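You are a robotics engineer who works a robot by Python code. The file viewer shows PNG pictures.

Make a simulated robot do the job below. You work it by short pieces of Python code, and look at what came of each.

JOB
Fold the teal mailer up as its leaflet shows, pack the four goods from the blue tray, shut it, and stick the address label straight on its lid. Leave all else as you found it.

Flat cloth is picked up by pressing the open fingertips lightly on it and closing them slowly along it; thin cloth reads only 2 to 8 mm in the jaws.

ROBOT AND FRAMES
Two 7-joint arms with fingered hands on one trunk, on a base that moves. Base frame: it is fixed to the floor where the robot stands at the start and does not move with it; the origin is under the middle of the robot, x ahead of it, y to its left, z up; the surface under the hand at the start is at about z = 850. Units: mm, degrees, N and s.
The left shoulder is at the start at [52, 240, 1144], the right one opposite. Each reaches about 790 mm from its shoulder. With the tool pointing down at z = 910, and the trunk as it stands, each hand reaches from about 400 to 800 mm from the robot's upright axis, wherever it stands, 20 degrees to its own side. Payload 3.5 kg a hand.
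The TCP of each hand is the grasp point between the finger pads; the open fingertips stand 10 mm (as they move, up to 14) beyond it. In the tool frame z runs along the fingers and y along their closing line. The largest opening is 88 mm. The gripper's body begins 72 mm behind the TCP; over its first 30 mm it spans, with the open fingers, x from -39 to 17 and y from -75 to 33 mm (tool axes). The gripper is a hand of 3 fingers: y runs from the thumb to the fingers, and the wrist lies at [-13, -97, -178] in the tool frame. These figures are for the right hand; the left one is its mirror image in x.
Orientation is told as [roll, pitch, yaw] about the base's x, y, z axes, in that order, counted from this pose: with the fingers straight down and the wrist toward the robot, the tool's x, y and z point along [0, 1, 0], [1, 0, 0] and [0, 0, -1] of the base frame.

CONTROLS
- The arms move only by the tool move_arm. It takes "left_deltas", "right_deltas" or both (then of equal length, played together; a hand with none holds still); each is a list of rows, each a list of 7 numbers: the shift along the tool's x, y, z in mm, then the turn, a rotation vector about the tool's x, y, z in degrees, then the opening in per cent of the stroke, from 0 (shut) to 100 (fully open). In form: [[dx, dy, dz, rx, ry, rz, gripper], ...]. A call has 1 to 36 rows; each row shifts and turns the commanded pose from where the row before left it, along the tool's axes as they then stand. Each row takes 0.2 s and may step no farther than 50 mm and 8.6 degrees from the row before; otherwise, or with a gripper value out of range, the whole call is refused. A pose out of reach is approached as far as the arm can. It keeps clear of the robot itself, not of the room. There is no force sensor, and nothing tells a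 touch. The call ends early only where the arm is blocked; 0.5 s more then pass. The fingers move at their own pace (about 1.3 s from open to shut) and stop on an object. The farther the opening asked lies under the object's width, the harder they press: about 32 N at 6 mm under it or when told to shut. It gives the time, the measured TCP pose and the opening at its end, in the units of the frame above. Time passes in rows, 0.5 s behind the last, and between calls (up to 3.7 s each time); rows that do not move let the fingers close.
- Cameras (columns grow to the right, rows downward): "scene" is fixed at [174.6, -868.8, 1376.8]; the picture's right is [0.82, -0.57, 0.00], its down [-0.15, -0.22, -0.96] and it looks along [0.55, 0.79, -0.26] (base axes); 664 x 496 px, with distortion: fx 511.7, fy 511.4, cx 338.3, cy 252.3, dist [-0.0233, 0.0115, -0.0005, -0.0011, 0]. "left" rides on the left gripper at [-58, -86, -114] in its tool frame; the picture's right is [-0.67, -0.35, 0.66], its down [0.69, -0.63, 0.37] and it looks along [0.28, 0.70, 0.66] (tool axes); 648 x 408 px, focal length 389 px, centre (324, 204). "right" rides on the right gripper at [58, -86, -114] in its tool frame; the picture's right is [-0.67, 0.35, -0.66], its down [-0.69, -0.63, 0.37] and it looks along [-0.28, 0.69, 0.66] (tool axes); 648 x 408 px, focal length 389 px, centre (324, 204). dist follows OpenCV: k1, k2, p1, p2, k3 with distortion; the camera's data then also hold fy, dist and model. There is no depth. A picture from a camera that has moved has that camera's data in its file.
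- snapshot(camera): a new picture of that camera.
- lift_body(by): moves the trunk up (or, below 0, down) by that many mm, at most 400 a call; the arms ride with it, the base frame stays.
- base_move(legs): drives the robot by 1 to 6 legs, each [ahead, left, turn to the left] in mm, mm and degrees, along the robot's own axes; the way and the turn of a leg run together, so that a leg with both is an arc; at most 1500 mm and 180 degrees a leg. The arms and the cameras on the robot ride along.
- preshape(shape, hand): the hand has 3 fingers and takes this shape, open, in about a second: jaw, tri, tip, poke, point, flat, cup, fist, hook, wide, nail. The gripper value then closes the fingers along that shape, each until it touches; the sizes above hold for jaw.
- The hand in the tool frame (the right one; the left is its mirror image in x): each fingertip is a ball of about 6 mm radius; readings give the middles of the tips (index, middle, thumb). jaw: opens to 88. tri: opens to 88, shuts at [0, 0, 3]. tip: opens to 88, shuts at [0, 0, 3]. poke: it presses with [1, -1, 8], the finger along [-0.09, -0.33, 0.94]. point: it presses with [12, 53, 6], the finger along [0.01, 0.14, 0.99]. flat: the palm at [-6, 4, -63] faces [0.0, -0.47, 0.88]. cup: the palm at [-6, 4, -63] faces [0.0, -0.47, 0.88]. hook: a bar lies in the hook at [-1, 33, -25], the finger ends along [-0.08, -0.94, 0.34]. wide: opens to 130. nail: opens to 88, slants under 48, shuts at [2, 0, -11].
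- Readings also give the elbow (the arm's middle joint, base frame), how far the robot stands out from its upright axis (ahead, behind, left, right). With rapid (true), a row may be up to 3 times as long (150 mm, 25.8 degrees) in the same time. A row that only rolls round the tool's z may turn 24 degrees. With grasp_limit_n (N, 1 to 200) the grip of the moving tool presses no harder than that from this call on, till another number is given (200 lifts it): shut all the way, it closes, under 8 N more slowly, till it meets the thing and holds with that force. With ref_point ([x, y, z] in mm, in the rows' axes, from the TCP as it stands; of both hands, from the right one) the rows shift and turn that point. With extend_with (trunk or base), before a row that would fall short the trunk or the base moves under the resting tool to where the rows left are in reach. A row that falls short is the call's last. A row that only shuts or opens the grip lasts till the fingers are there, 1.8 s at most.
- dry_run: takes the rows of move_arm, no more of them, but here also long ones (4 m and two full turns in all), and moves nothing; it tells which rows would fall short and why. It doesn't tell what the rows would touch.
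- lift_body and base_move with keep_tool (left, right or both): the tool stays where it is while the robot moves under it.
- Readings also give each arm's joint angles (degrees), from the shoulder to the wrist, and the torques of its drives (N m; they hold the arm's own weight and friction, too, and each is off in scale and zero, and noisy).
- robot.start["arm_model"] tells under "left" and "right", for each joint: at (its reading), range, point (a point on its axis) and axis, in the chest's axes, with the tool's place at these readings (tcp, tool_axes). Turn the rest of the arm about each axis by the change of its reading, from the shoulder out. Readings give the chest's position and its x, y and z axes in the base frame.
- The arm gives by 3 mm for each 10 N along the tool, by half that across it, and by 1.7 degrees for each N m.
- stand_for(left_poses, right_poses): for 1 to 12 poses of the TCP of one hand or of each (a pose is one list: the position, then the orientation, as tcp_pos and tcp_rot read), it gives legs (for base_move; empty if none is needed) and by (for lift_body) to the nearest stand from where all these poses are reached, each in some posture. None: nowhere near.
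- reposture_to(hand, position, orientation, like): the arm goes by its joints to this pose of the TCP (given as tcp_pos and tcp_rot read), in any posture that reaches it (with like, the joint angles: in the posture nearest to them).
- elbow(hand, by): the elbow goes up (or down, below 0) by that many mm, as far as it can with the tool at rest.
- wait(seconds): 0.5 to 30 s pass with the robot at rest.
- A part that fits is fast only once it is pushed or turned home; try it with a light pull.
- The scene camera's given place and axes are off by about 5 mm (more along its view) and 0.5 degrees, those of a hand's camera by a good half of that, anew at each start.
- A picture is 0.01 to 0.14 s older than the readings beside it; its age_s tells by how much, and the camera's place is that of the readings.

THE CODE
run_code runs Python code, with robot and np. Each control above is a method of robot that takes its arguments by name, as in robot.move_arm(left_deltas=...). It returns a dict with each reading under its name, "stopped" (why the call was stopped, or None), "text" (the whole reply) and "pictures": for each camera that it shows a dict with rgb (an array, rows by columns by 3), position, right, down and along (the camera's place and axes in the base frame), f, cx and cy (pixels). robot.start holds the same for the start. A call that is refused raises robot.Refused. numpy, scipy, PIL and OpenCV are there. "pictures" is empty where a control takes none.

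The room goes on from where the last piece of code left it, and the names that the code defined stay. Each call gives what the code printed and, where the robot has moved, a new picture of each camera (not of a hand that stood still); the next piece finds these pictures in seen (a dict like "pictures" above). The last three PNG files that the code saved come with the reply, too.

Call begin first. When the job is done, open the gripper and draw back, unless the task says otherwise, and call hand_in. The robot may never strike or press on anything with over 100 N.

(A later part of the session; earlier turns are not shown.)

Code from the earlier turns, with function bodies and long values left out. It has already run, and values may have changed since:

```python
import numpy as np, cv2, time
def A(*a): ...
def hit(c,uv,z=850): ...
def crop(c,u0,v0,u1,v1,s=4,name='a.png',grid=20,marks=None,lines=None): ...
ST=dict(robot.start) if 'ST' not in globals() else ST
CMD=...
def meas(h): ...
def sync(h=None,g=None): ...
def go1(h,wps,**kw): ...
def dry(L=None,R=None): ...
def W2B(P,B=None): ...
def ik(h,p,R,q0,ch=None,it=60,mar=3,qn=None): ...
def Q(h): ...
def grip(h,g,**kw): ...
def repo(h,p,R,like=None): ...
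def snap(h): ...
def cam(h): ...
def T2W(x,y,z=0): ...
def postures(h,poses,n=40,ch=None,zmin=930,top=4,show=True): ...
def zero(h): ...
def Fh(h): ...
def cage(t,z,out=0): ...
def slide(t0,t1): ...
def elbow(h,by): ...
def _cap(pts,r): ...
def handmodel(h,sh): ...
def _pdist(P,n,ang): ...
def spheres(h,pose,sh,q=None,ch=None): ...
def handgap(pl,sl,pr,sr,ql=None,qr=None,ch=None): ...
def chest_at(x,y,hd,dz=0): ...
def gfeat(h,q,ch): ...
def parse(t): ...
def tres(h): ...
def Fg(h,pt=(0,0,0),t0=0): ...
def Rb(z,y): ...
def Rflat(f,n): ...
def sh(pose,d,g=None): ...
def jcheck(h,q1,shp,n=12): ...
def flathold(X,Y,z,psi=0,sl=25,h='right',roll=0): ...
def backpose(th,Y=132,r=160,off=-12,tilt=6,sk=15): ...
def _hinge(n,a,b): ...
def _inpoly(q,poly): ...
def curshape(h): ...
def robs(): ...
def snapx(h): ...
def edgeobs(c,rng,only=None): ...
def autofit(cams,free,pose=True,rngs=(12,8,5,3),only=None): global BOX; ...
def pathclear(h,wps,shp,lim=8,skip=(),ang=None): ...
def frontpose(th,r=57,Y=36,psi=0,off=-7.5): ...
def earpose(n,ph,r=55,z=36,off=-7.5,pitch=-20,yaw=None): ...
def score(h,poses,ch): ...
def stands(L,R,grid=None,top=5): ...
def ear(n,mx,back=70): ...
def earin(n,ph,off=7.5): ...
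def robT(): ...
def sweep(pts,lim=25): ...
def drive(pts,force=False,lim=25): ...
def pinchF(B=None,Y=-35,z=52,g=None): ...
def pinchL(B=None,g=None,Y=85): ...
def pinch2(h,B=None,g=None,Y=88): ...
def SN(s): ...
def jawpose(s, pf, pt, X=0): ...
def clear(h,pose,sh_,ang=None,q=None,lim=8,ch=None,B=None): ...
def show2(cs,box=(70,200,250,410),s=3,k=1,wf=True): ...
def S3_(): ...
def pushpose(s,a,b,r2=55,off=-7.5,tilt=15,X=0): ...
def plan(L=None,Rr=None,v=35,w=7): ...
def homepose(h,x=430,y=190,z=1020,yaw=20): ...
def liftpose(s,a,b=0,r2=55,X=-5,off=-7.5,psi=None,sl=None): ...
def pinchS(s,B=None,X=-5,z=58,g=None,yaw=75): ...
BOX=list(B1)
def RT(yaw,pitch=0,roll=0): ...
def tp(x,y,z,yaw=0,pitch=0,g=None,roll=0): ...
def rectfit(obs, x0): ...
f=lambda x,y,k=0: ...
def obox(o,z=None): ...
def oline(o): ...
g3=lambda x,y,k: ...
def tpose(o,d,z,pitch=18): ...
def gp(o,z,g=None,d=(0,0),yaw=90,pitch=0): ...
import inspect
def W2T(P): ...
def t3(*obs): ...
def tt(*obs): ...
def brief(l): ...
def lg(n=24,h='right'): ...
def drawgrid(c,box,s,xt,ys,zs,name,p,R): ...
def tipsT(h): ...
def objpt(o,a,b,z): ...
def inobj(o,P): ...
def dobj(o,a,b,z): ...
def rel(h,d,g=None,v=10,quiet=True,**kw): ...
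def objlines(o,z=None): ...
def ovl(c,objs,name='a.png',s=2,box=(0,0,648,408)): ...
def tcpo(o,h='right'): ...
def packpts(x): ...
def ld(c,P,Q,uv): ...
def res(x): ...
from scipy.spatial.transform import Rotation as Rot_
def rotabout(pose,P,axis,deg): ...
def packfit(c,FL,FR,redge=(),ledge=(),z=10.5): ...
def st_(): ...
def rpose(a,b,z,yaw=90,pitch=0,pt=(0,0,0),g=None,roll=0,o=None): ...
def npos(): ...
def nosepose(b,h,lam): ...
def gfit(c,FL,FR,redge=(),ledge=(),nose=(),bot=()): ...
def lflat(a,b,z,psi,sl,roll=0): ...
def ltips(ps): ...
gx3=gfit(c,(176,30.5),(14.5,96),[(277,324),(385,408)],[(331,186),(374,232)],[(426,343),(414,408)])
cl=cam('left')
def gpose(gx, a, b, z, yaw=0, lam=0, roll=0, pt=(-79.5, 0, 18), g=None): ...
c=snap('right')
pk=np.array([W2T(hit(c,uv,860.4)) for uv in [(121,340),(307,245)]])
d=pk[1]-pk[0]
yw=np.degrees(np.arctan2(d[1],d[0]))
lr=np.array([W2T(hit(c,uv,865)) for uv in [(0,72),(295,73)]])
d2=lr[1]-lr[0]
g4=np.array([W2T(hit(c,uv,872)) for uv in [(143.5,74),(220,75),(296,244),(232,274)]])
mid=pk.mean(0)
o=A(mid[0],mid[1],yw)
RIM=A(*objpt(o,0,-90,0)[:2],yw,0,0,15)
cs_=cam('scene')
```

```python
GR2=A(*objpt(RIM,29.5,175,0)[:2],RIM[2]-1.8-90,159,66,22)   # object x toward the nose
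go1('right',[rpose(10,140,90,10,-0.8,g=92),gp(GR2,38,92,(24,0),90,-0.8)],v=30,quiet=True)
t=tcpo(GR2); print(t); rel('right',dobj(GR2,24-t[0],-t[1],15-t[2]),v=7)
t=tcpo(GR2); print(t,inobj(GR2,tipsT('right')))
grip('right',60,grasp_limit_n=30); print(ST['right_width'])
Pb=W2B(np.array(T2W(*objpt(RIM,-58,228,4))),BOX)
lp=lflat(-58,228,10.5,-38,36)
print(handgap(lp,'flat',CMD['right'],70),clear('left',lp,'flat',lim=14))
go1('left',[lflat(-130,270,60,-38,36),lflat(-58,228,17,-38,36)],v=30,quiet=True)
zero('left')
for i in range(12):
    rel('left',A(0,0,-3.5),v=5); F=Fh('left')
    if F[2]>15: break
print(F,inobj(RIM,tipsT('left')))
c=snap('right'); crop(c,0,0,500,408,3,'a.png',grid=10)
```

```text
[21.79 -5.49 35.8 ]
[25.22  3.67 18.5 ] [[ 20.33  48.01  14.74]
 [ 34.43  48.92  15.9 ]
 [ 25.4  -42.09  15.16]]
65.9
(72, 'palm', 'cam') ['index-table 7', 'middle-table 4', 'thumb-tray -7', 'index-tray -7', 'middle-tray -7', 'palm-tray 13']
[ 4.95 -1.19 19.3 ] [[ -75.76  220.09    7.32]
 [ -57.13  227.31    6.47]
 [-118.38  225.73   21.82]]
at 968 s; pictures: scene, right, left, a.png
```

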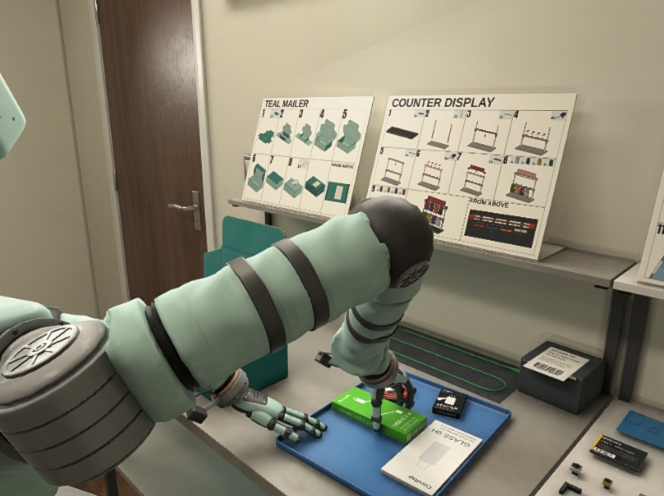

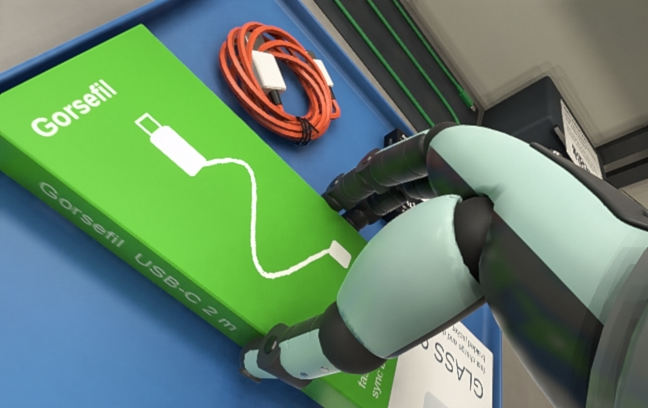

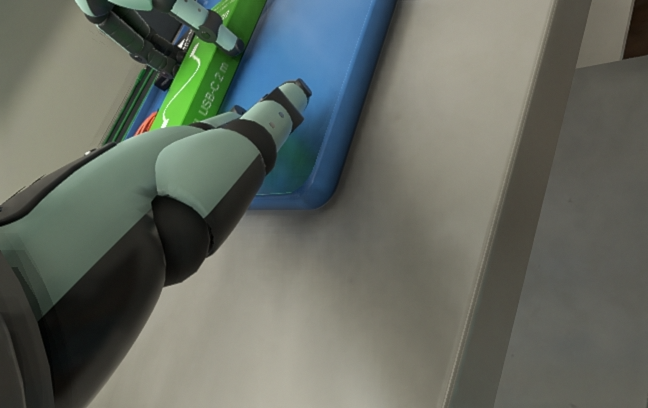

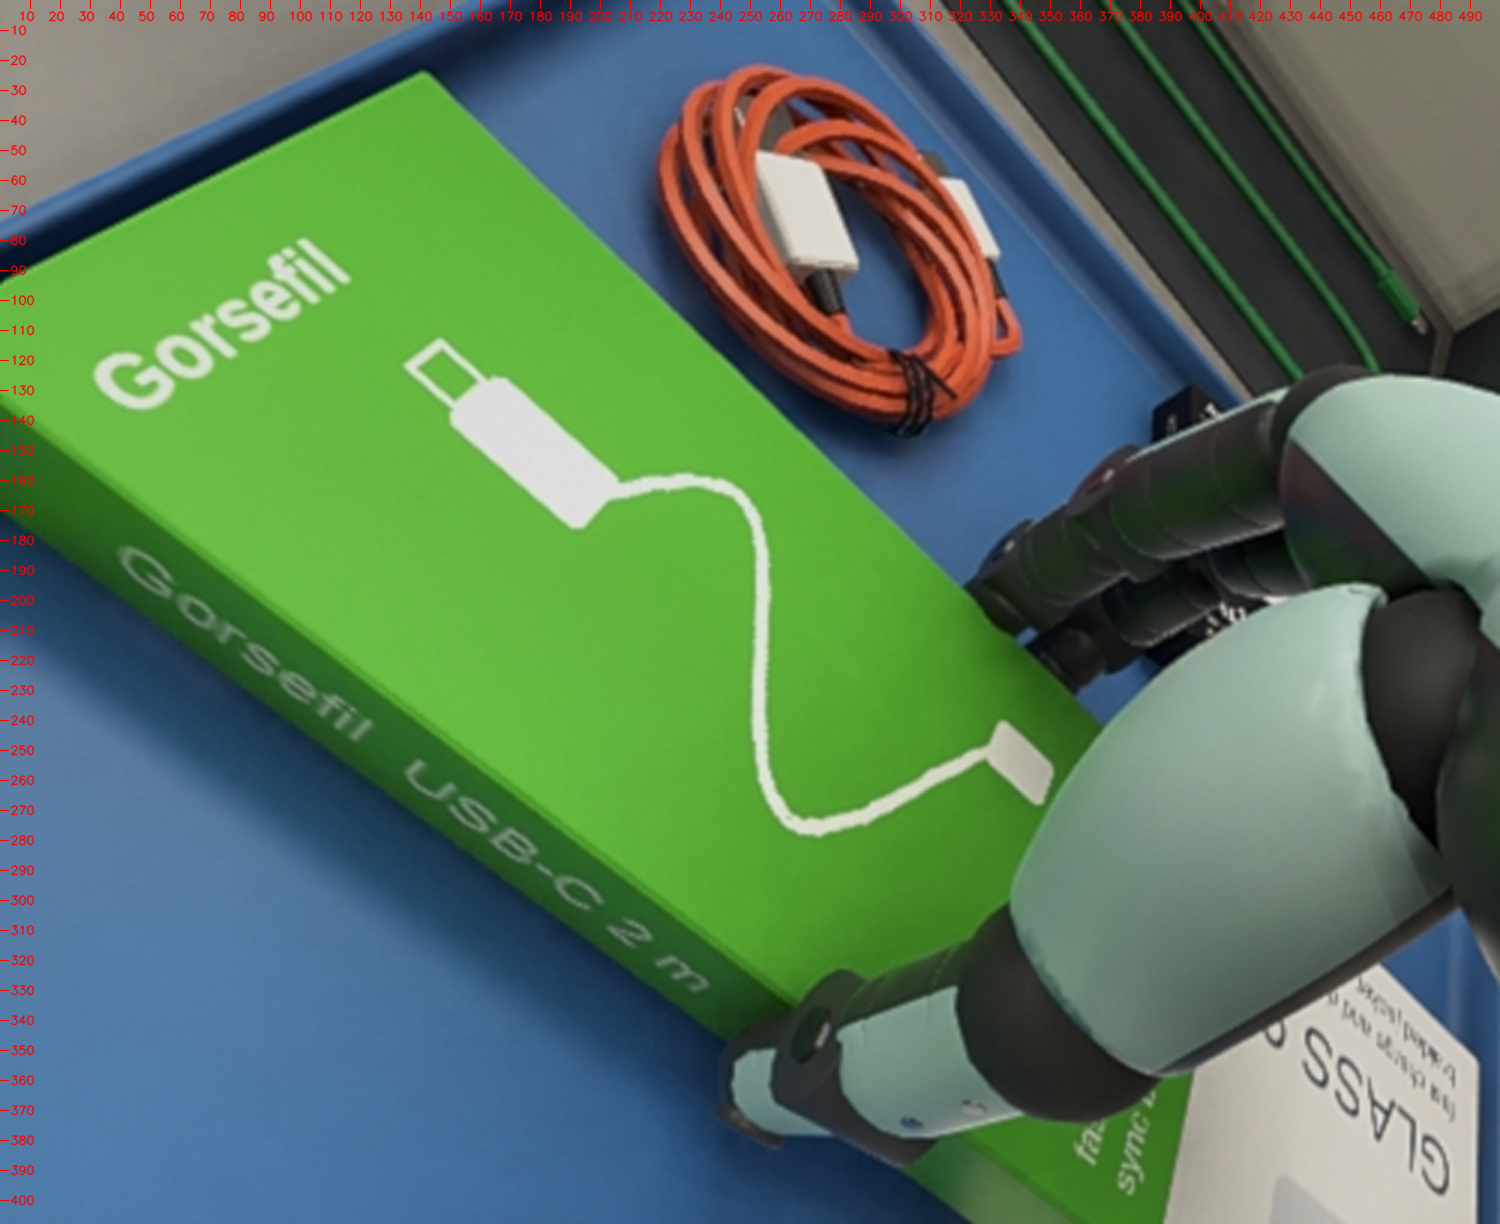

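```python
grip('right',84)
t=tcpo(GR2); rel('right',dobj(GR2,0,0,-3.5),v=4); print(tcpo(GR2))
grip('right',60,grasp_limit_n=30); t=tcpo(GR2); print(t,ST['right_width'],inobj(GR2,tipsT('right')))
c=snap('right')
p,R=meas('right')
# green box pose in the tool frame, from lying flat on the floor
ang=inobj(RIM,W2T(p)); print(ang)
crop(c,0,0,500,408,3,'a.png',grid=10)
```

```text
[26.06  0.28 20.2 ]
[25.95  0.71 20.2 ] 64.5 [[ 21.47  38.06  16.54]
 [ 35.18  37.97  17.59]
 [ 26.21 -33.64  16.42]]
[ 29.4  149.04  20.2 ]
at 972 s; pictures: scene, a.png
```

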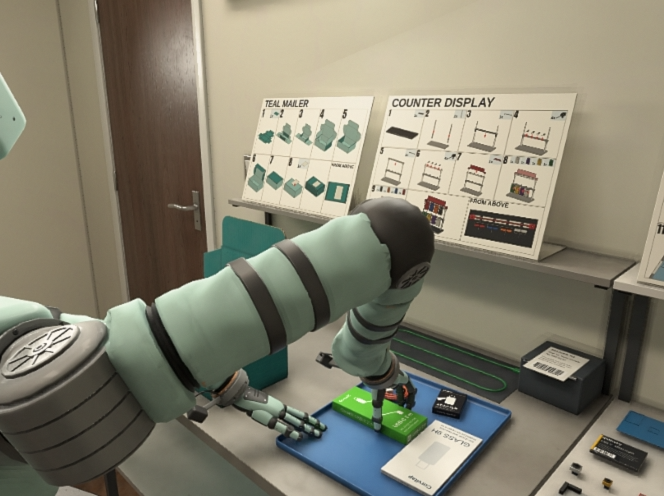

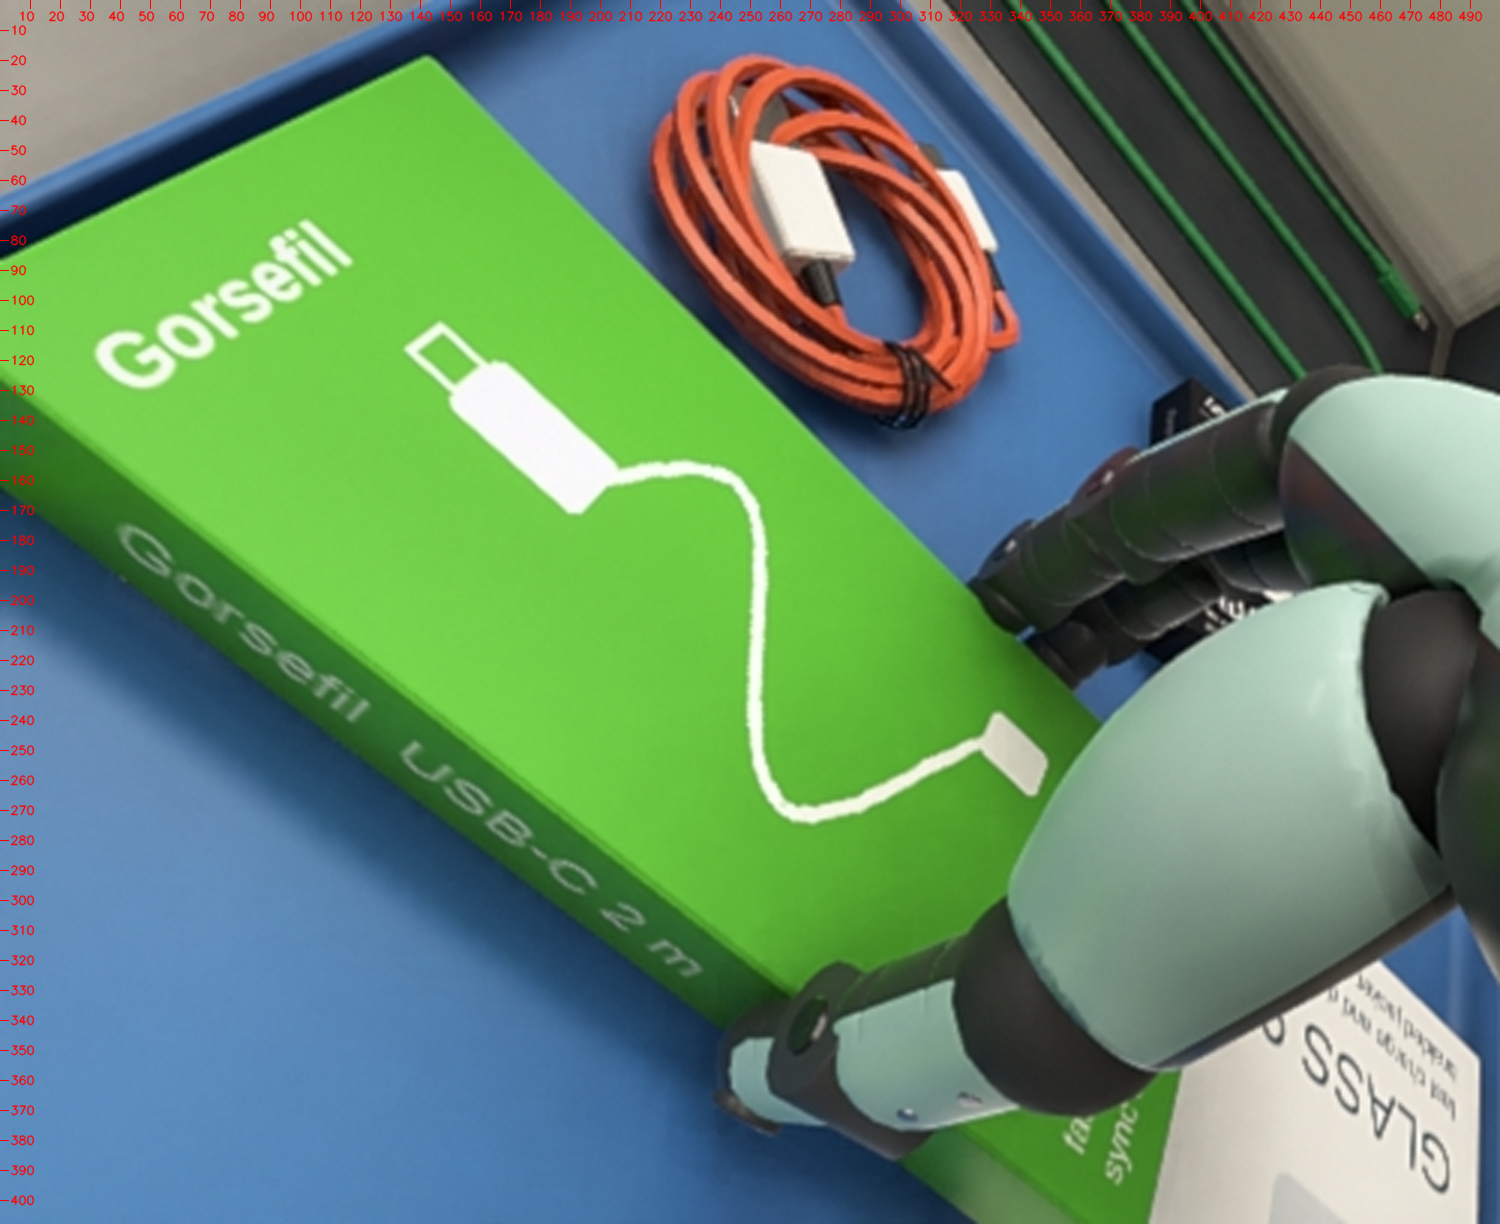

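```python
print(inobj(RIM,W2T(CMD['right'][0])),inobj(RIM,W2T(meas('right')[0])),Q('right'),Fg('right'))
print([j['range'] for j in robot.start['arm_model']['right']['joints']] if 'joints' in robot.start['arm_model']['right'] else robot.start['arm_model']['right'])
lg(8)
```

```text
[ 34.16 148.63  13.7 ] [ 29.4  149.04  20.2 ] [-66.6 146.5  40.5  99.4  60.1 -38.8 116.1] [-1.98 -0.54  1.58]
{'at': [111.71, 45.43, -87.93, 130.3, -146.8, 101.98, -99.01], 'range': [[-66.0, 170.0], [-23.0, 147.0], [-147.0, 147.0], [2.0, 144.0], [-164.0, 164.0], [-164.0, 164.0], [-172.0, 172.0]], 'point': [[37.0, -174.5, 0.7], [55.4, -233.8, 26.7], [129.3, -266.0, 67.6], [313.9, -315.0, 161.3], [321.2, -221.9, 139.3], [281.6, -43.3, 73.7], [320.6, -43.2, 34.9]], 'axis': [[-0.0006, -0.9557, 0.2943], [0.3721, -0.2734, -0.887], [0.8174, -0.3562, 0.4527], [-0.3878, 0.241, 0.8897], [-0.2039, 0.9189, -0.3377], [-0.2473, 0.1369, -0.9592], [0.71, 0.0016, -0.7042]], 'slides': [False, False, False, False, False, False, False], 'tcp': [402.9, -30.3, -88.4], 'tool_axes': [[-0.0007, 1.0, 0.0015], [0.9897, 0.0005, 0.1432], [0.1432, 0.0016, -0.9897]]}
965.0 [687.7, -284.6, 869.1] [0.2, -0.8, 13.6] 65.8 [[3.9, 37.1, 3.9], [-10.6, 36.7, 3.2], [-0.9, -35.9, 3.2]]
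965.7 [688.6, -283.2, 869.7] [0.2, -0.8, 13.6] 65.4 [[5.5, 35.5, 3.7], [-8.9, 36.7, 3.4], [-3.4, -35.4, 4.0]]
966.4 [688.7, -283.3, 869.6] [0.2, -0.8, 13.6] 64.6 [[5.5, 35.5, 3.7], [-10.7, 37.0, 4.6], [-1.2, -36.6, 2.5]]
967.1 [688.1, -283.2, 870.0] [0.1, -0.8, 13.6] 64.5 [[5.5, 35.5, 3.7], [-10.7, 37.0, 4.6], [-1.2, -36.6, 2.5]]
967.8 [686.7, -284.5, 870.5] [0.1, -0.9, 13.6] 64.5 [[5.5, 35.5, 3.7], [-10.7, 37.0, 4.6], [-1.2, -36.6, 2.5]]
969.8 [688.4, -285.1, 869.3] [0.2, -0.8, 13.6] 75.5 [[5.5, 43.0, 3.7], [-9.4, 42.4, 3.1], [-0.4, -43.8, 3.0]]
970.5 [687.2, -285.5, 870.2] [0.2, -0.9, 13.6] 75.5 [[5.5, 43.0, 3.7], [-9.4, 42.4, 3.1], [-0.4, -43.8, 3.0]]
971.6 [687.6, -285.3, 870.2] [0.2, -0.8, 13.6] 64.5 [[4.4, 37.3, 4.2], [-9.3, 37.2, 3.1], [-0.2, -34.4, 3.3]]
at 972 s; pictures: none, as the robot has not moved
```

```python
sync('right'); grip('right',88); rel('right',A(0,0,10))
print(ST['right_elbow'])
elbow('right',-70); print(Q('right'),ST['right_elbow'])
sync('right')
go1('right',[gp(GR2,24,88,(24,0),90,-0.8)],v=8,quiet=True)
t=tcpo(GR2); print(t); rel('right',dobj(GR2,24-t[0],-t[1],15-t[2]),v=5)
t=tcpo(GR2); print(t,Q('right'))
```

```text
[491.7, -499.5, 1260.4]
right t 974.4 [ 689.8 -287.5  878.8] [ 0.2 -0.9 13.6] err [ 2.2 -2.2 -1.4] [ 0.02 -0.1   0.  ] w 78.5 q [-65 145  41 100  62 -40 114] el [ 490 -502 1255]
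[-65.2 144.9  41.2 100.3  62.5 -40.  113.5] [489.8, -502.1, 1254.6]
[22.23 -0.66 25.4 ]
MSG ['right hand out of reach, approached as far as the arm can: row 3 (row 3: joint 1, 2 at its end (1 is at the shoulder); short by 4.0 mm and 0.0 degrees)']
right t 975.6 [ 685.8 -284.5  869.8] [ 0.2 -0.8 13.6] err [0. 0. 0.] [0. 0. 0.] w 78.5 q [-67 146  42 100  60 -40 116] el [ 496 -500 1252]
Traceback (most recent call last):
  File "code187", line 6, in <module>
    t=tcpo(GR2); print(t); rel('right',dobj(GR2,24-t[0],-t[1],15-t[2]),v=5)
                           ~~~^^^^^^^^^^^^^^^^^^^^^^^^^^^^^^^^^^^^^^^^^^^^^
  File "code131", line 4, in rel
    go1(h,[[CMD[h][0]+d,None,g]],v=v,quiet=quiet,**kw)
    ~~~^^^^^^^^^^^^^^^^^^^^^^^^^^^^^^^^^^^^^^^^^^^^^^^
  File "code30", line 19, in play
    raise Halt('move ended early')
Halt: move ended early
at 976 s; pictures: scene, right
```

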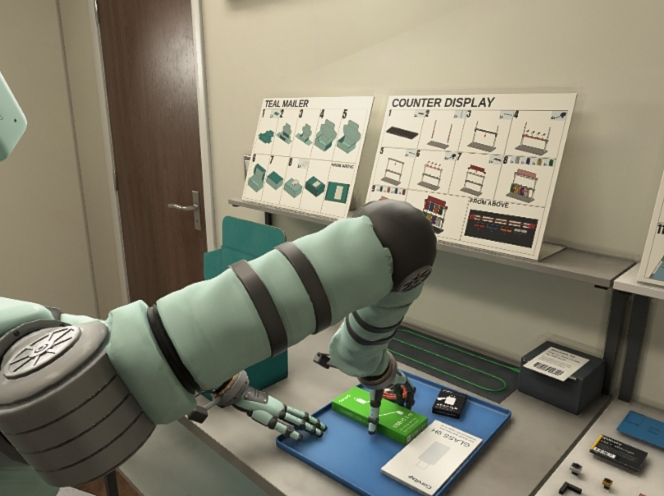

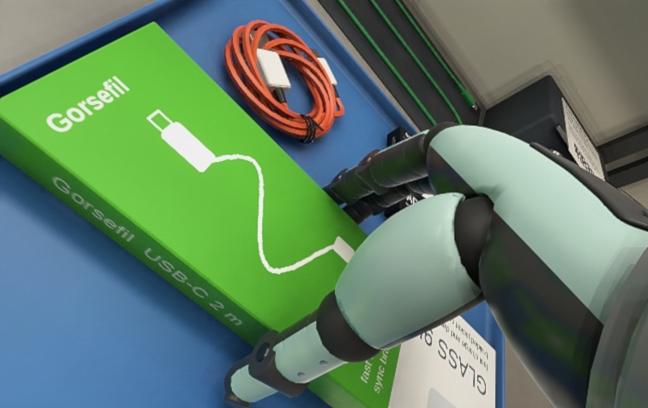

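```python
rel('right',A(0,0,60),v=20)
print(ST['right_elbow'],Q('right'))
elbow('right',40); print(Q('right'),ST['right_elbow'])
elbow('right',-60); print(Q('right'),ST['right_elbow'])
```

```text
[480.1, -517.3, 1287.6] [-54.7 141.5  38.5 104.3  73.5 -43.4 105.2]
right t 977.5 [ 684.8 -284.2  930.2] [ 0.2 -0.9 13.6] err [-1.   0.3  0.4] [ 0.02 -0.1   0.  ] w 78.5 q [-49 146  29 105  72 -37 108] el [ 470 -497 1300]
[-48.7 146.1  29.1 104.6  72.4 -37.2 108.2] [470.5, -497.3, 1299.9]
right t 978.6 [ 684.6 -284.5  930.1] [ 0.1 -0.8 13.5] err [-1.2  0.   0.3] [-0.1  -0.02 -0.1 ] w 78.5 q [-62 138  49 104  74 -49 102] el [ 480 -533 1267]
[-62.1 137.5  49.4 104.   74.3 -49.4 102.4] [480.4, -533.4, 1266.9]
at 979 s; pictures: scene, right
```

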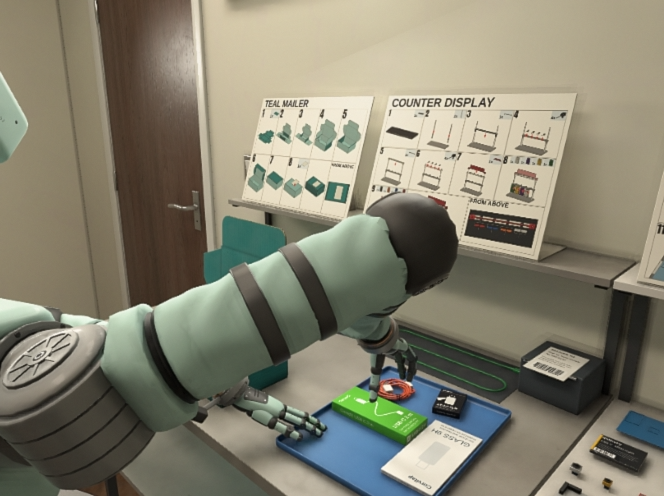

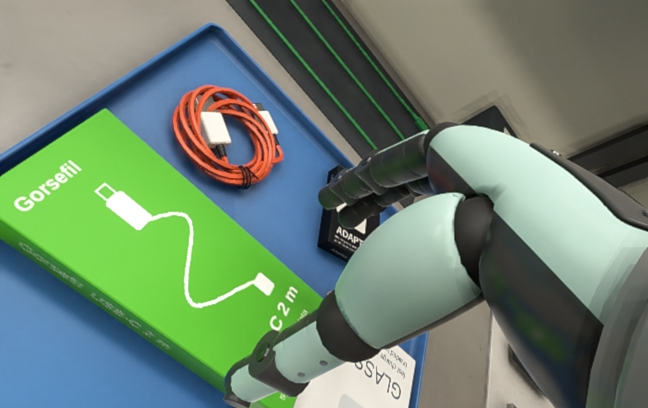

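```python
for i in range(3): rel('left',A(0,0,8),v=4)
go1('left',[lflat(-70,235,45,-38,36),lflat(-160,290,80,-38,36)],v=25,quiet=True)
ps=rpose(-40,60,200,30,0)
go1('right',[rpose(20,120,140,15,0),ps],v=30)
repo('right',ps[0],ps[1],[50,68,-35,115,90,-85,50]); print(Q('right'),ST['right_elbow'])
```

```text
right t 985.7 [ 645.  -390.4 1049.9] [-0.3  0.1 45.2] err [ 0.85 -0.91 -0.1 ] [-0.28 -0.14 -0.1 ] w 78.5 q [-38 101  51 112 113 -63  30] el [ 397 -687 1223]
right t 988.9 [ 644.6 -389.9 1050. ] [ 0.2  0.3 45.1] err [ 0.45 -0.41  0.  ] [-0.07  0.35 -0.2 ] w 78.5 q [-68 104  74 110 113 -56  27] el [ 393 -681 1251]
[-67.5 104.5  73.8 110.4 112.8 -55.5  26.7] [393.2, -680.6, 1251.0]
at 989 s; pictures: scene, right, left
```

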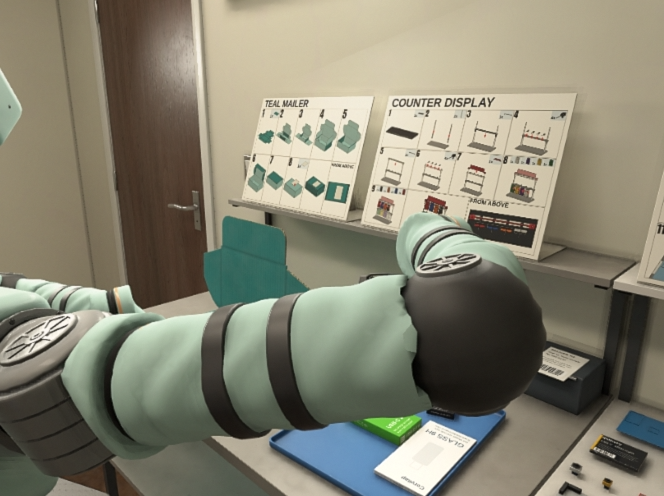

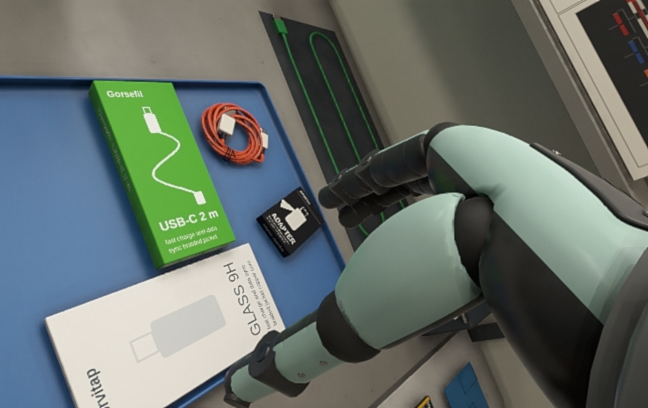

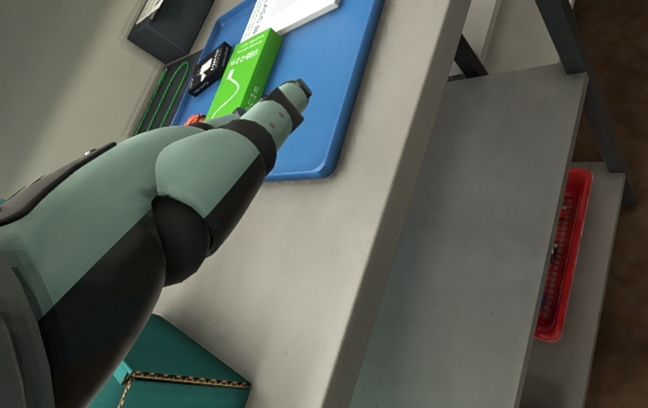

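```python
elbow('right',-150); print(Q('right'),ST['right_elbow'])
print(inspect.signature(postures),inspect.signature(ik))
```

```text
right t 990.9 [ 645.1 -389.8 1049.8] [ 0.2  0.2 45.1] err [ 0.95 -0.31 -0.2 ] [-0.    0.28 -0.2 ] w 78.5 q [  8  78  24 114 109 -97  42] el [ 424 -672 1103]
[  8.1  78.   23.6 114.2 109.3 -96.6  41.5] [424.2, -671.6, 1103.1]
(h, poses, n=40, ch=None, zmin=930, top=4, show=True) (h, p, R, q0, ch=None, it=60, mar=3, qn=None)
at 991 s; pictures: scene
```

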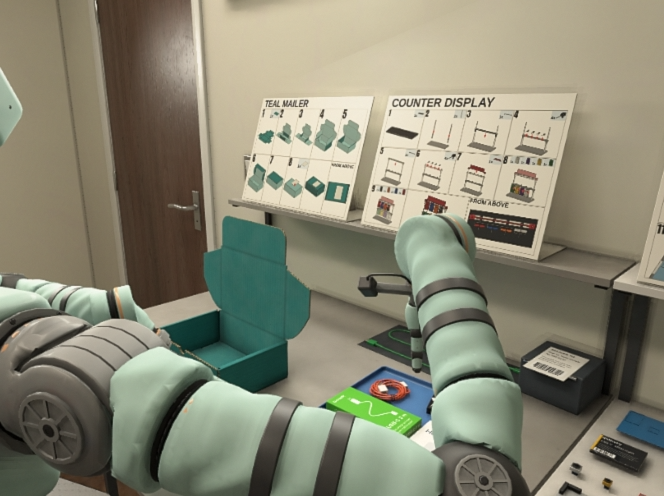

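```python
go1('right',[rpose(10,140,100,8,-0.8,g=92),gp(GR2,40,92,(24,0),90,-0.8)],v=30)
c=snap('right'); PK=A(*objpt(RIM,0,46.4,0)[:2],RIM[2],163.6,87.2,10.4); ovl(c,[objlines(GR2),objlines(PK)])
```

```text
right t 992.9 [ 687.3 -284.1  887.6] [ 0.1 -0.5 13.6] err [ 0.85 -0.53 -2.4 ] [0.03 0.32 0.11] w 78.5 q [ 30  61 -19 109  65 -97  85] el [ 468 -577 1018]
at 993 s; pictures: scene, right, a.png
```

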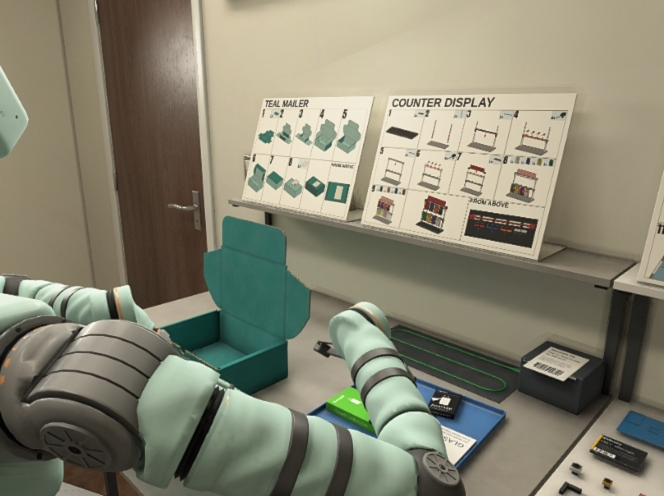

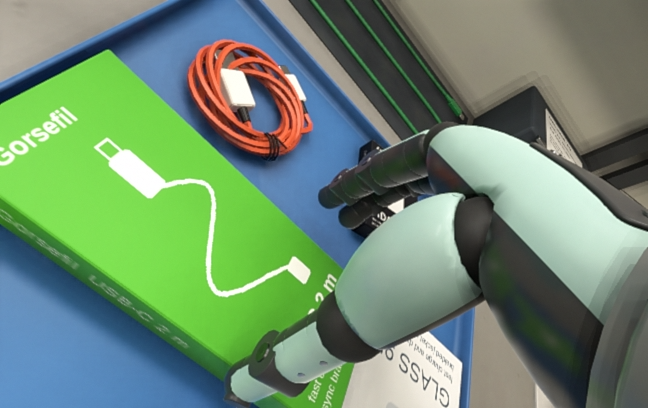

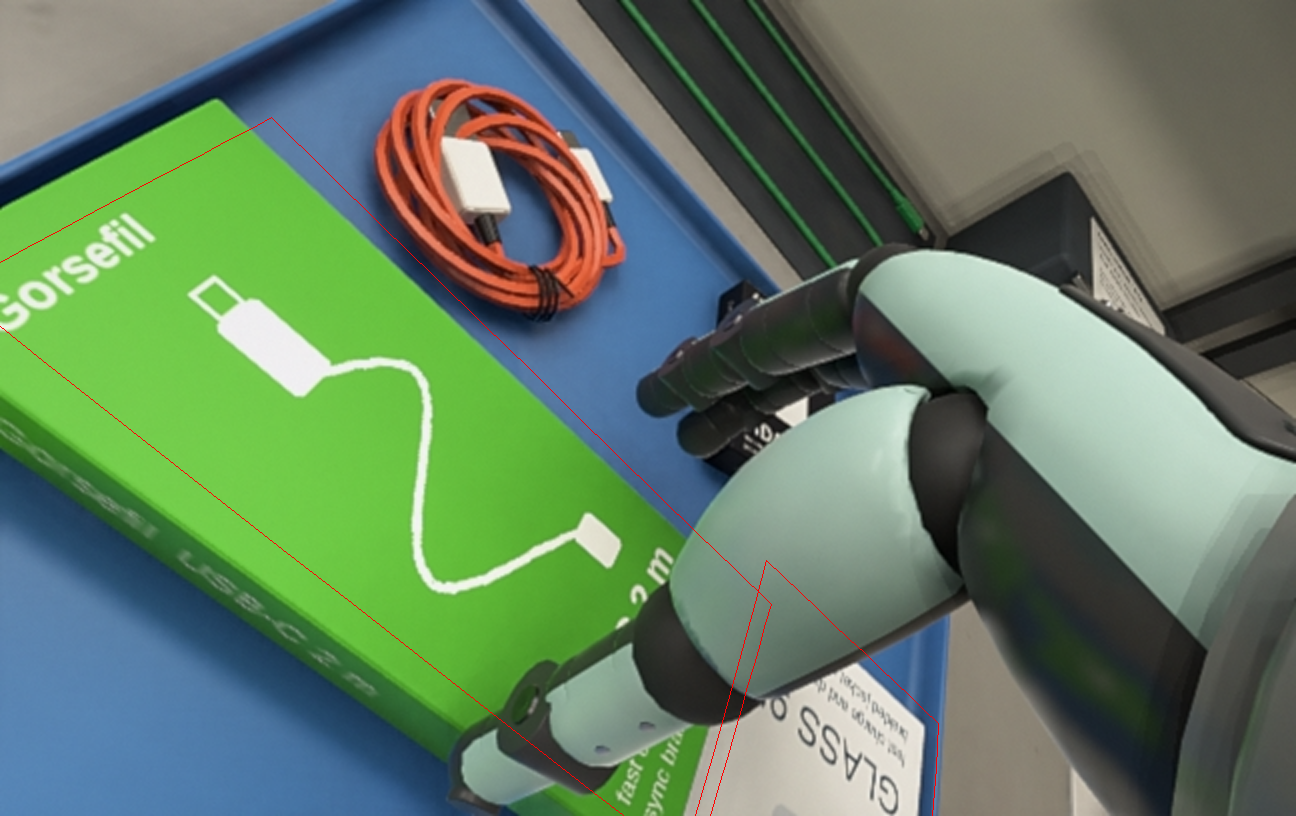

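```python
f=lambda uv,z:inobj(RIM,W2T(hit(c,uv,850+z))).round(1)
print('green tail-back',f((109,49),22),'back edge',f((340,267),22),'front edge',f((0,186),22),f((226,364),22),'nose',f((354,364),22),f((341,408),22),'tail',f((0,104),22))
print('pack BR',f((462,358),10.4),'rear',f((429,332),10.4),'right',f((459,408),10.4))
print('left rim',f((0,82),15),f((168,0),15))
```

```text
green tail-back [ 59.3 260.9  22. ] back edge [ 56.8 127.8  22. ] front edge [ -6.3 242.8  22. ] [-10.3 156.7  22. ] nose [ 20.7 103.   22. ] [  1.5 103.2  22. ] tail [ 13.3 261.5  22. ]
pack BR [79.7 10.4 10.4] rear [76.6 44.5 10.4] right [48.7  9.4 10.4]
left rim [ 23.1 270.1  15. ] [115.  270.7  15. ]
at 993 s; pictures: none, as the robot has not moved
```

```python
RIM[:2]=objpt(RIM,-4,8.5,0)[:2]
GR2=A(*objpt(RIM,28.5,173.7,0)[:2],RIM[2]-1.4-90,159,66,22)
t=tcpo(GR2); rel('right',dobj(GR2,24-t[0],-t[1],0),v=8)
t=tcpo(GR2); print(t); rel('right',dobj(GR2,24-t[0],-t[1],15-t[2]),v=6)
t=tcpo(GR2); print(t,inobj(GR2,tipsT('right')))
grip('right',60,grasp_limit_n=30); print(ST['right_width'],tcpo(GR2))
go1('left',[lflat(-110,255,50,-38,36),lflat(-58,228,17,-38,36)],v=30,quiet=True)
zero('left')
for i in range(14):
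    rel('left',A(0,0,-3),v=5); F=Fh('left')
    if F[2]>15: break
print(F,inobj(RIM,tipsT('left')),tcpo(GR2))
c=snap('right'); PK=A(*objpt(RIM,0,46.4,0)[:2],RIM[2],163.6,87.2,10.4); ovl(c,[objlines(GR2),objlines(PK)])
```

```text
[21.63 -0.43 39.4 ]
[25.39 -1.05 14.9 ] [[ 20.83  43.19  11.39]
 [ 35.14  44.24  12.18]
 [ 25.43 -46.23  11.51]]
65.2 [25.41 -0.96 15.1 ]
[ 5.06 -1.12 16.97] [[ -74.09  220.2     8.45]
 [ -54.01  226.77    6.58]
 [-116.05  226.     23.04]] [24.93 -2.49 14.8 ]
at 1004 s; pictures: scene, right, left, a.png
```

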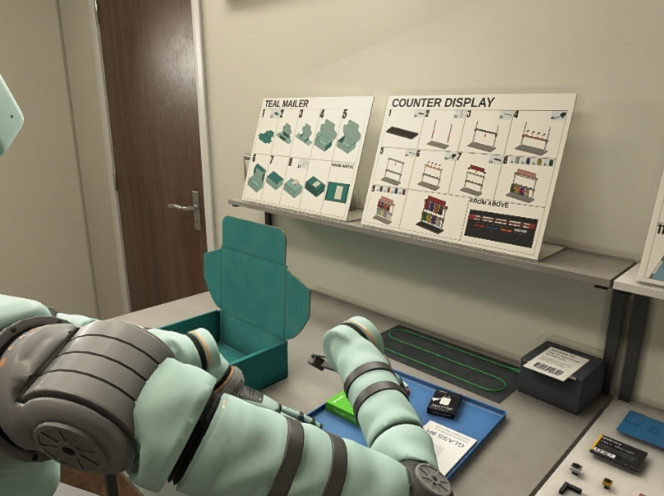

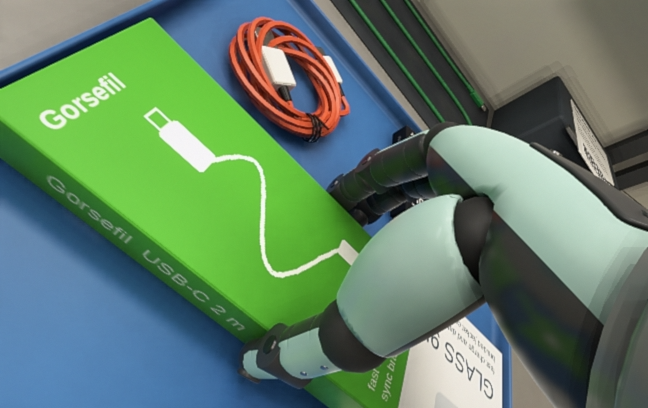

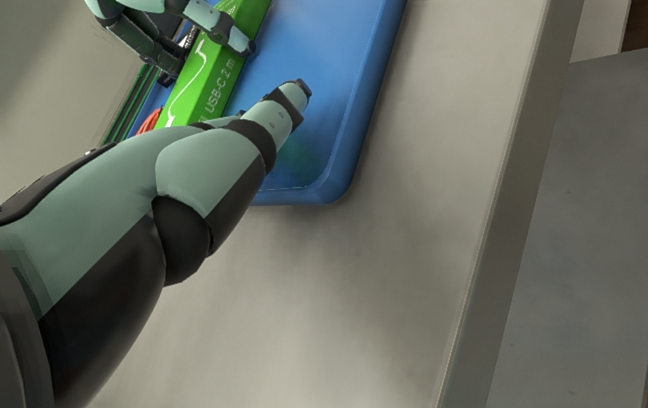

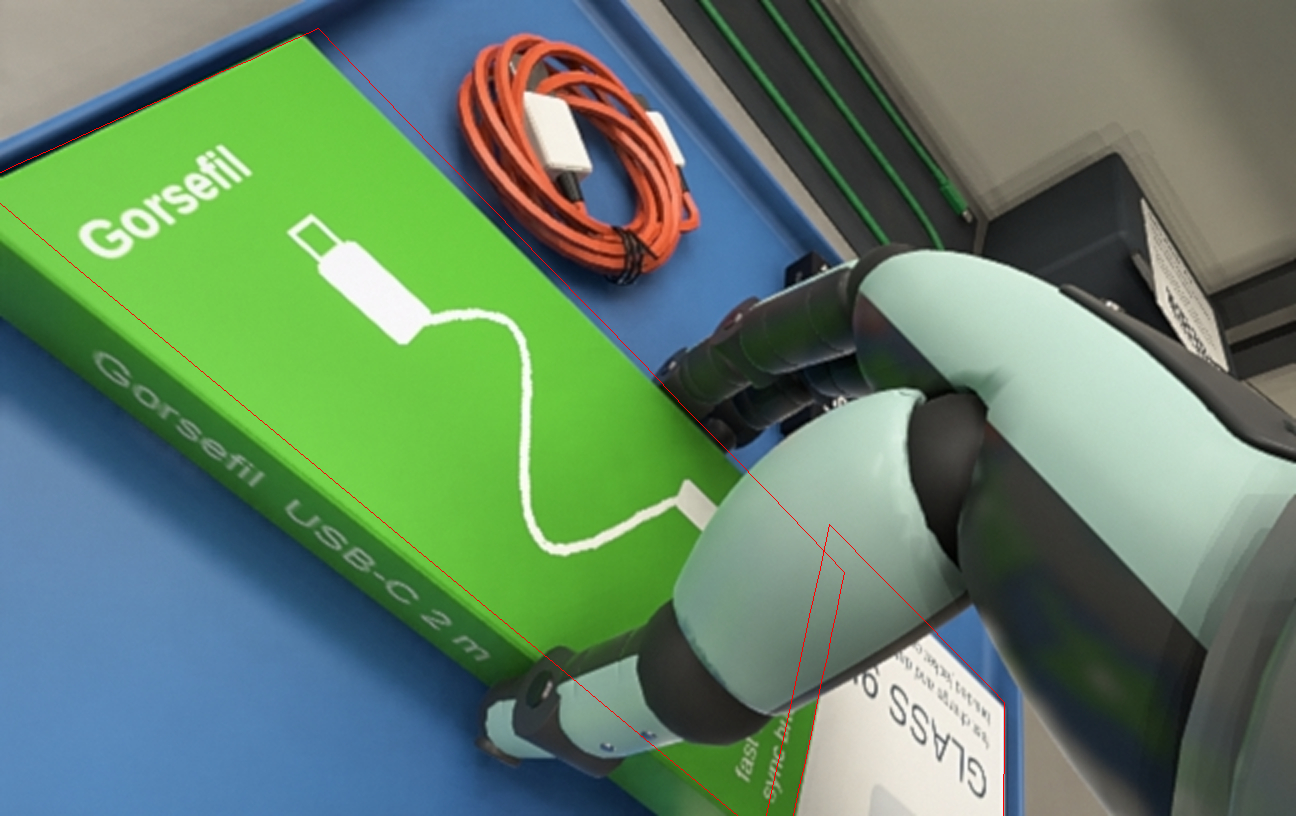

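```python
NOSE=A(-54.6,0.5,10.9); axr=dobj(RIM,1,0,0)
zero('right'); print(npos(),Fg('right'))
rel('right',dobj(RIM,0,-3,-0.3),v=3)
for i in range(9):
    rel('right',dobj(RIM,0,-1.4,0),v=3); F=Fh('right'); print(npos(),F)
    if F[1]>4.0: break
n=npos(); base=[CMD['right'][0].copy(),CMD['right'][1].copy()]; Pn=base[0]+base[1]@NOSE
W=[]
for h in (2,5,9,13,18,23,28,33,38,42,45):
    ph=np.arcsin((h+1)/87.); L=87.2*np.cos(ph)+6.4*np.sin(ph)*0.5
    W.append(nosepose(n[1]-0.5-max(0,87.2-L)-0.02*h,h,np.degrees(np.arcsin(h/170.))))
go1('right',W,v=12,w=5,quiet=True)
print(npos(),Fh('right'),Fg('right'))
```

```text
[24.5  94.24  3.91] [-0.38 -0.13  0.2 ]
[26.   90.61  2.91] [ 0.44  0.17 -0.37]
[25.7  87.3   3.91] [ 0.2   0.4  -0.17]
[25.89 85.69  3.51] [ 0.28  0.21 -0.59]
[25.92 85.06  5.11] [ 0.53  1.72 -0.63]
[25.49 84.59  4.81] [-0.38  2.84 -0.03]
[25.22 84.35  4.81] [-0.03  4.02 -0.77]
[25.65 68.85 51.1 ] [-0.5   3.21  1.81] [-0.64  2.42  1.96]
at 1011 s; pictures: scene, right
```

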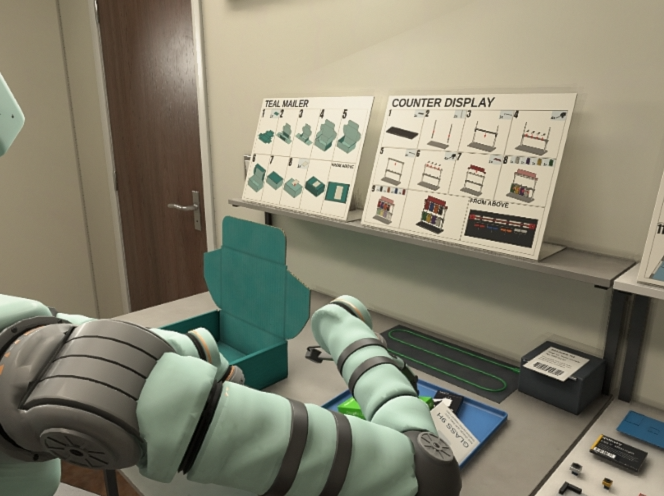

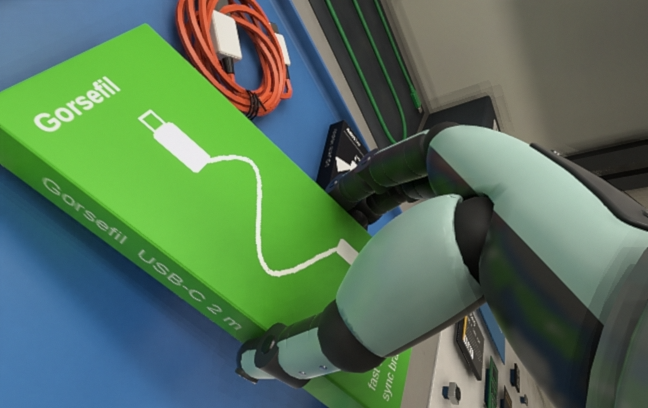

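```python
cur=[CMD['right'][0].copy(),CMD['right'][1].copy(),None]
def tpt(ps,q): return ps[0]+ps[1]@np.array(q,float)
RC=NOSE+A(0,33,0); FC=NOSE+A(0,-33,0)
W=[]
def add(ps,adv=0.35):
    ps=[ps[0]+dobj(RIM,0,-adv,0),ps[1],None]; W.append(ps); return ps
for i in range(2): cur=add(rotabout(cur,tpt(cur,NOSE),axr,2.0),0.6)
for i in range(4): cur=add(rotabout(cur,tpt(cur,RC),A(0,0,1),-3.5))
sg=None
for i in range(4):
    a1=rotabout(cur,tpt(cur,RC),cur[1][:,0],3.3); a2=rotabout(cur,tpt(cur,RC),cur[1][:,0],-3.3)
    cur=add(a1 if tpt(a1,FC)[2]<tpt(a2,FC)[2] else a2,0.2)
def showg(ps): print([inobj(RIM,W2T(tpt(ps,q))).round(1).tolist() for q in (RC,FC,RC+A(159,0,0),FC+A(159,0,0))])
showg(CMD['right']); showg(cur); print(handgap(CMD['left'],'flat',cur,70),dry(None,W)[:60])
go1('right',W,v=14,w=4,quiet=True)
print(Fh('right'),Fg('right')); showg(meas('right'))
```

```text
[[59.5, 68.3, 50.1], [-6.4, 70.1, 48.7], [64.5, 221.6, 8.1], [-1.4, 223.3, 6.6]]
[[59.5, 64.8, 50.1], [-2.9, 79.2, 34.0], [102.1, 214.8, 18.8], [39.7, 229.2, 2.7]]
(68, 'palm', 'cam') every row is in reach
right fingertips at the last pose, as 
[-2.05  5.41  6.14] [-2.55  4.42  6.56]
[[59.7, 66.7, 53.5], [-2.7, 80.9, 37.3], [101.8, 216.9, 22.8], [39.4, 231.1, 6.6]]
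at 1014 s; pictures: scene, right
```

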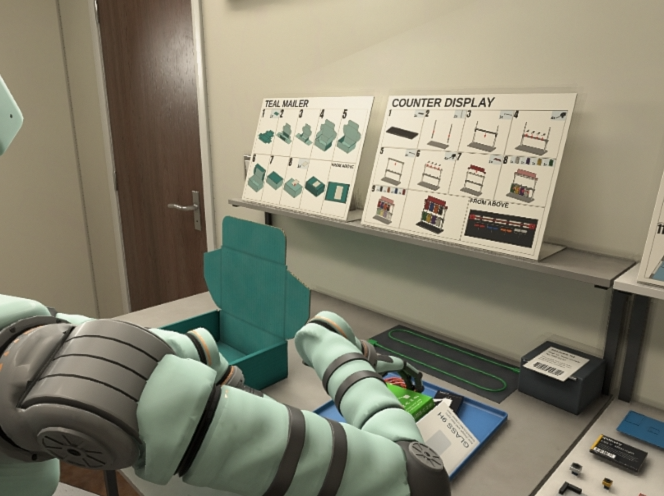

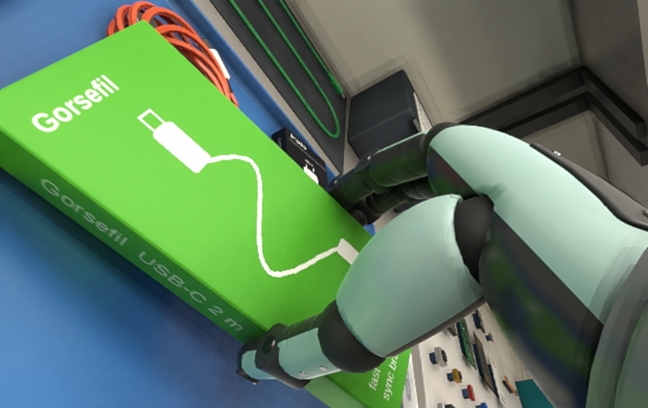

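```python
cur=[CMD['right'][0].copy(),CMD['right'][1].copy(),None]; W=[]
cur=add(rotabout(cur,tpt(cur,RC),axr,1.0),0)
for i in range(4): cur=add(rotabout(cur,tpt(cur,RC),A(0,0,1),3.5),0)
go1('right',W,v=14,w=4,quiet=True)
print(Fg('right')); showg(meas('right'))
for i in range(4):
    cur=[CMD['right'][0].copy(),CMD['right'][1].copy(),None]; W=[]
    cur=add(rotabout(cur,tpt(cur,RC),A(0,0,1),3.0),0.3)
    go1('right',W,v=14,w=4,quiet=True); F=Fg('right'); print(F); showg(meas('right'))
    if np.linalg.norm(F)<1.8 or np.linalg.norm(F)>11: break
```

```text
[-0.58  0.48  0.79]
[[59.2, 62.8, 51.3], [-4.8, 61.8, 35.4], [63.9, 219.2, 22.7], [-0.2, 218.1, 6.7]]
[-0.45  0.36  0.47]
[[60.0, 64.2, 50.4], [-3.9, 60.1, 34.4], [57.0, 220.6, 22.0], [-6.9, 216.5, 6.0]]
at 1016 s; pictures: scene, right
```

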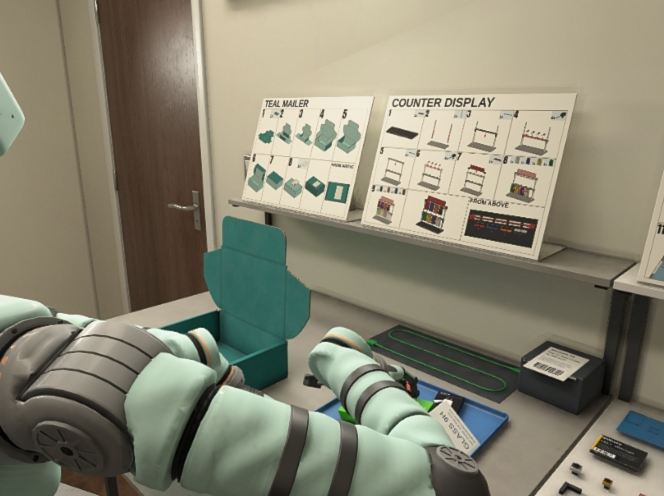

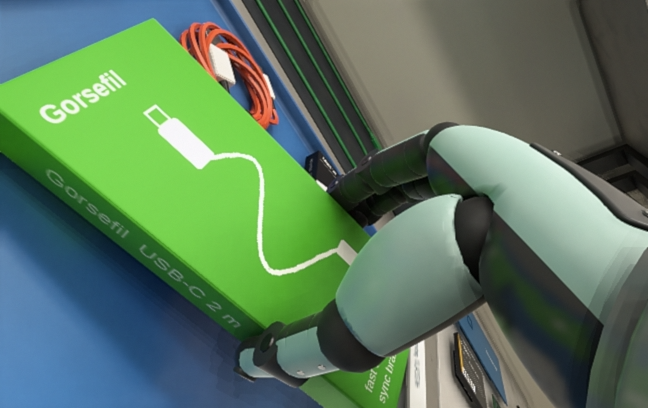

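```python
gx=A(-54.6+79.5,0.5,10.9-18,0,0,0)
cur=[CMD['right'][0].copy(),CMD['right'][1].copy(),None]
W=[[cur[0]+dobj(RIM,0,-8,0),cur[1],None],gpose(gx,27,49,26,0,7.5,0),gpose(gx,27,50,12,0,2.5,0),gpose(gx,27,50,5.2,0,0.2,0)]
for w in W: showg(w)
go1('right',W,v=8,w=3.5,quiet=True)
print(Fg('right')); showg(meas('right'))
```

```text
[[59.5, 56.5, 50.1], [-4.4, 52.3, 34.3], [56.2, 212.9, 21.4], [-7.7, 208.7, 5.6]]
[[60.0, 49.0, 26.0], [-6.0, 49.0, 26.0], [60.0, 206.6, 5.2], [-6.0, 206.6, 5.2]]
[[60.0, 50.0, 12.0], [-6.0, 50.0, 12.0], [60.0, 208.8, 5.1], [-6.0, 208.8, 5.1]]
[[60.0, 50.0, 5.2], [-6.0, 50.0, 5.2], [60.0, 209.0, 4.6], [-6.0, 209.0, 4.6]]
[ 0.37  0.31 -1.07]
[[59.6, 50.1, 4.1], [-6.4, 50.2, 3.7], [59.8, 209.1, 3.2], [-6.2, 209.2, 2.9]]
at 1018 s; pictures: scene, right
```

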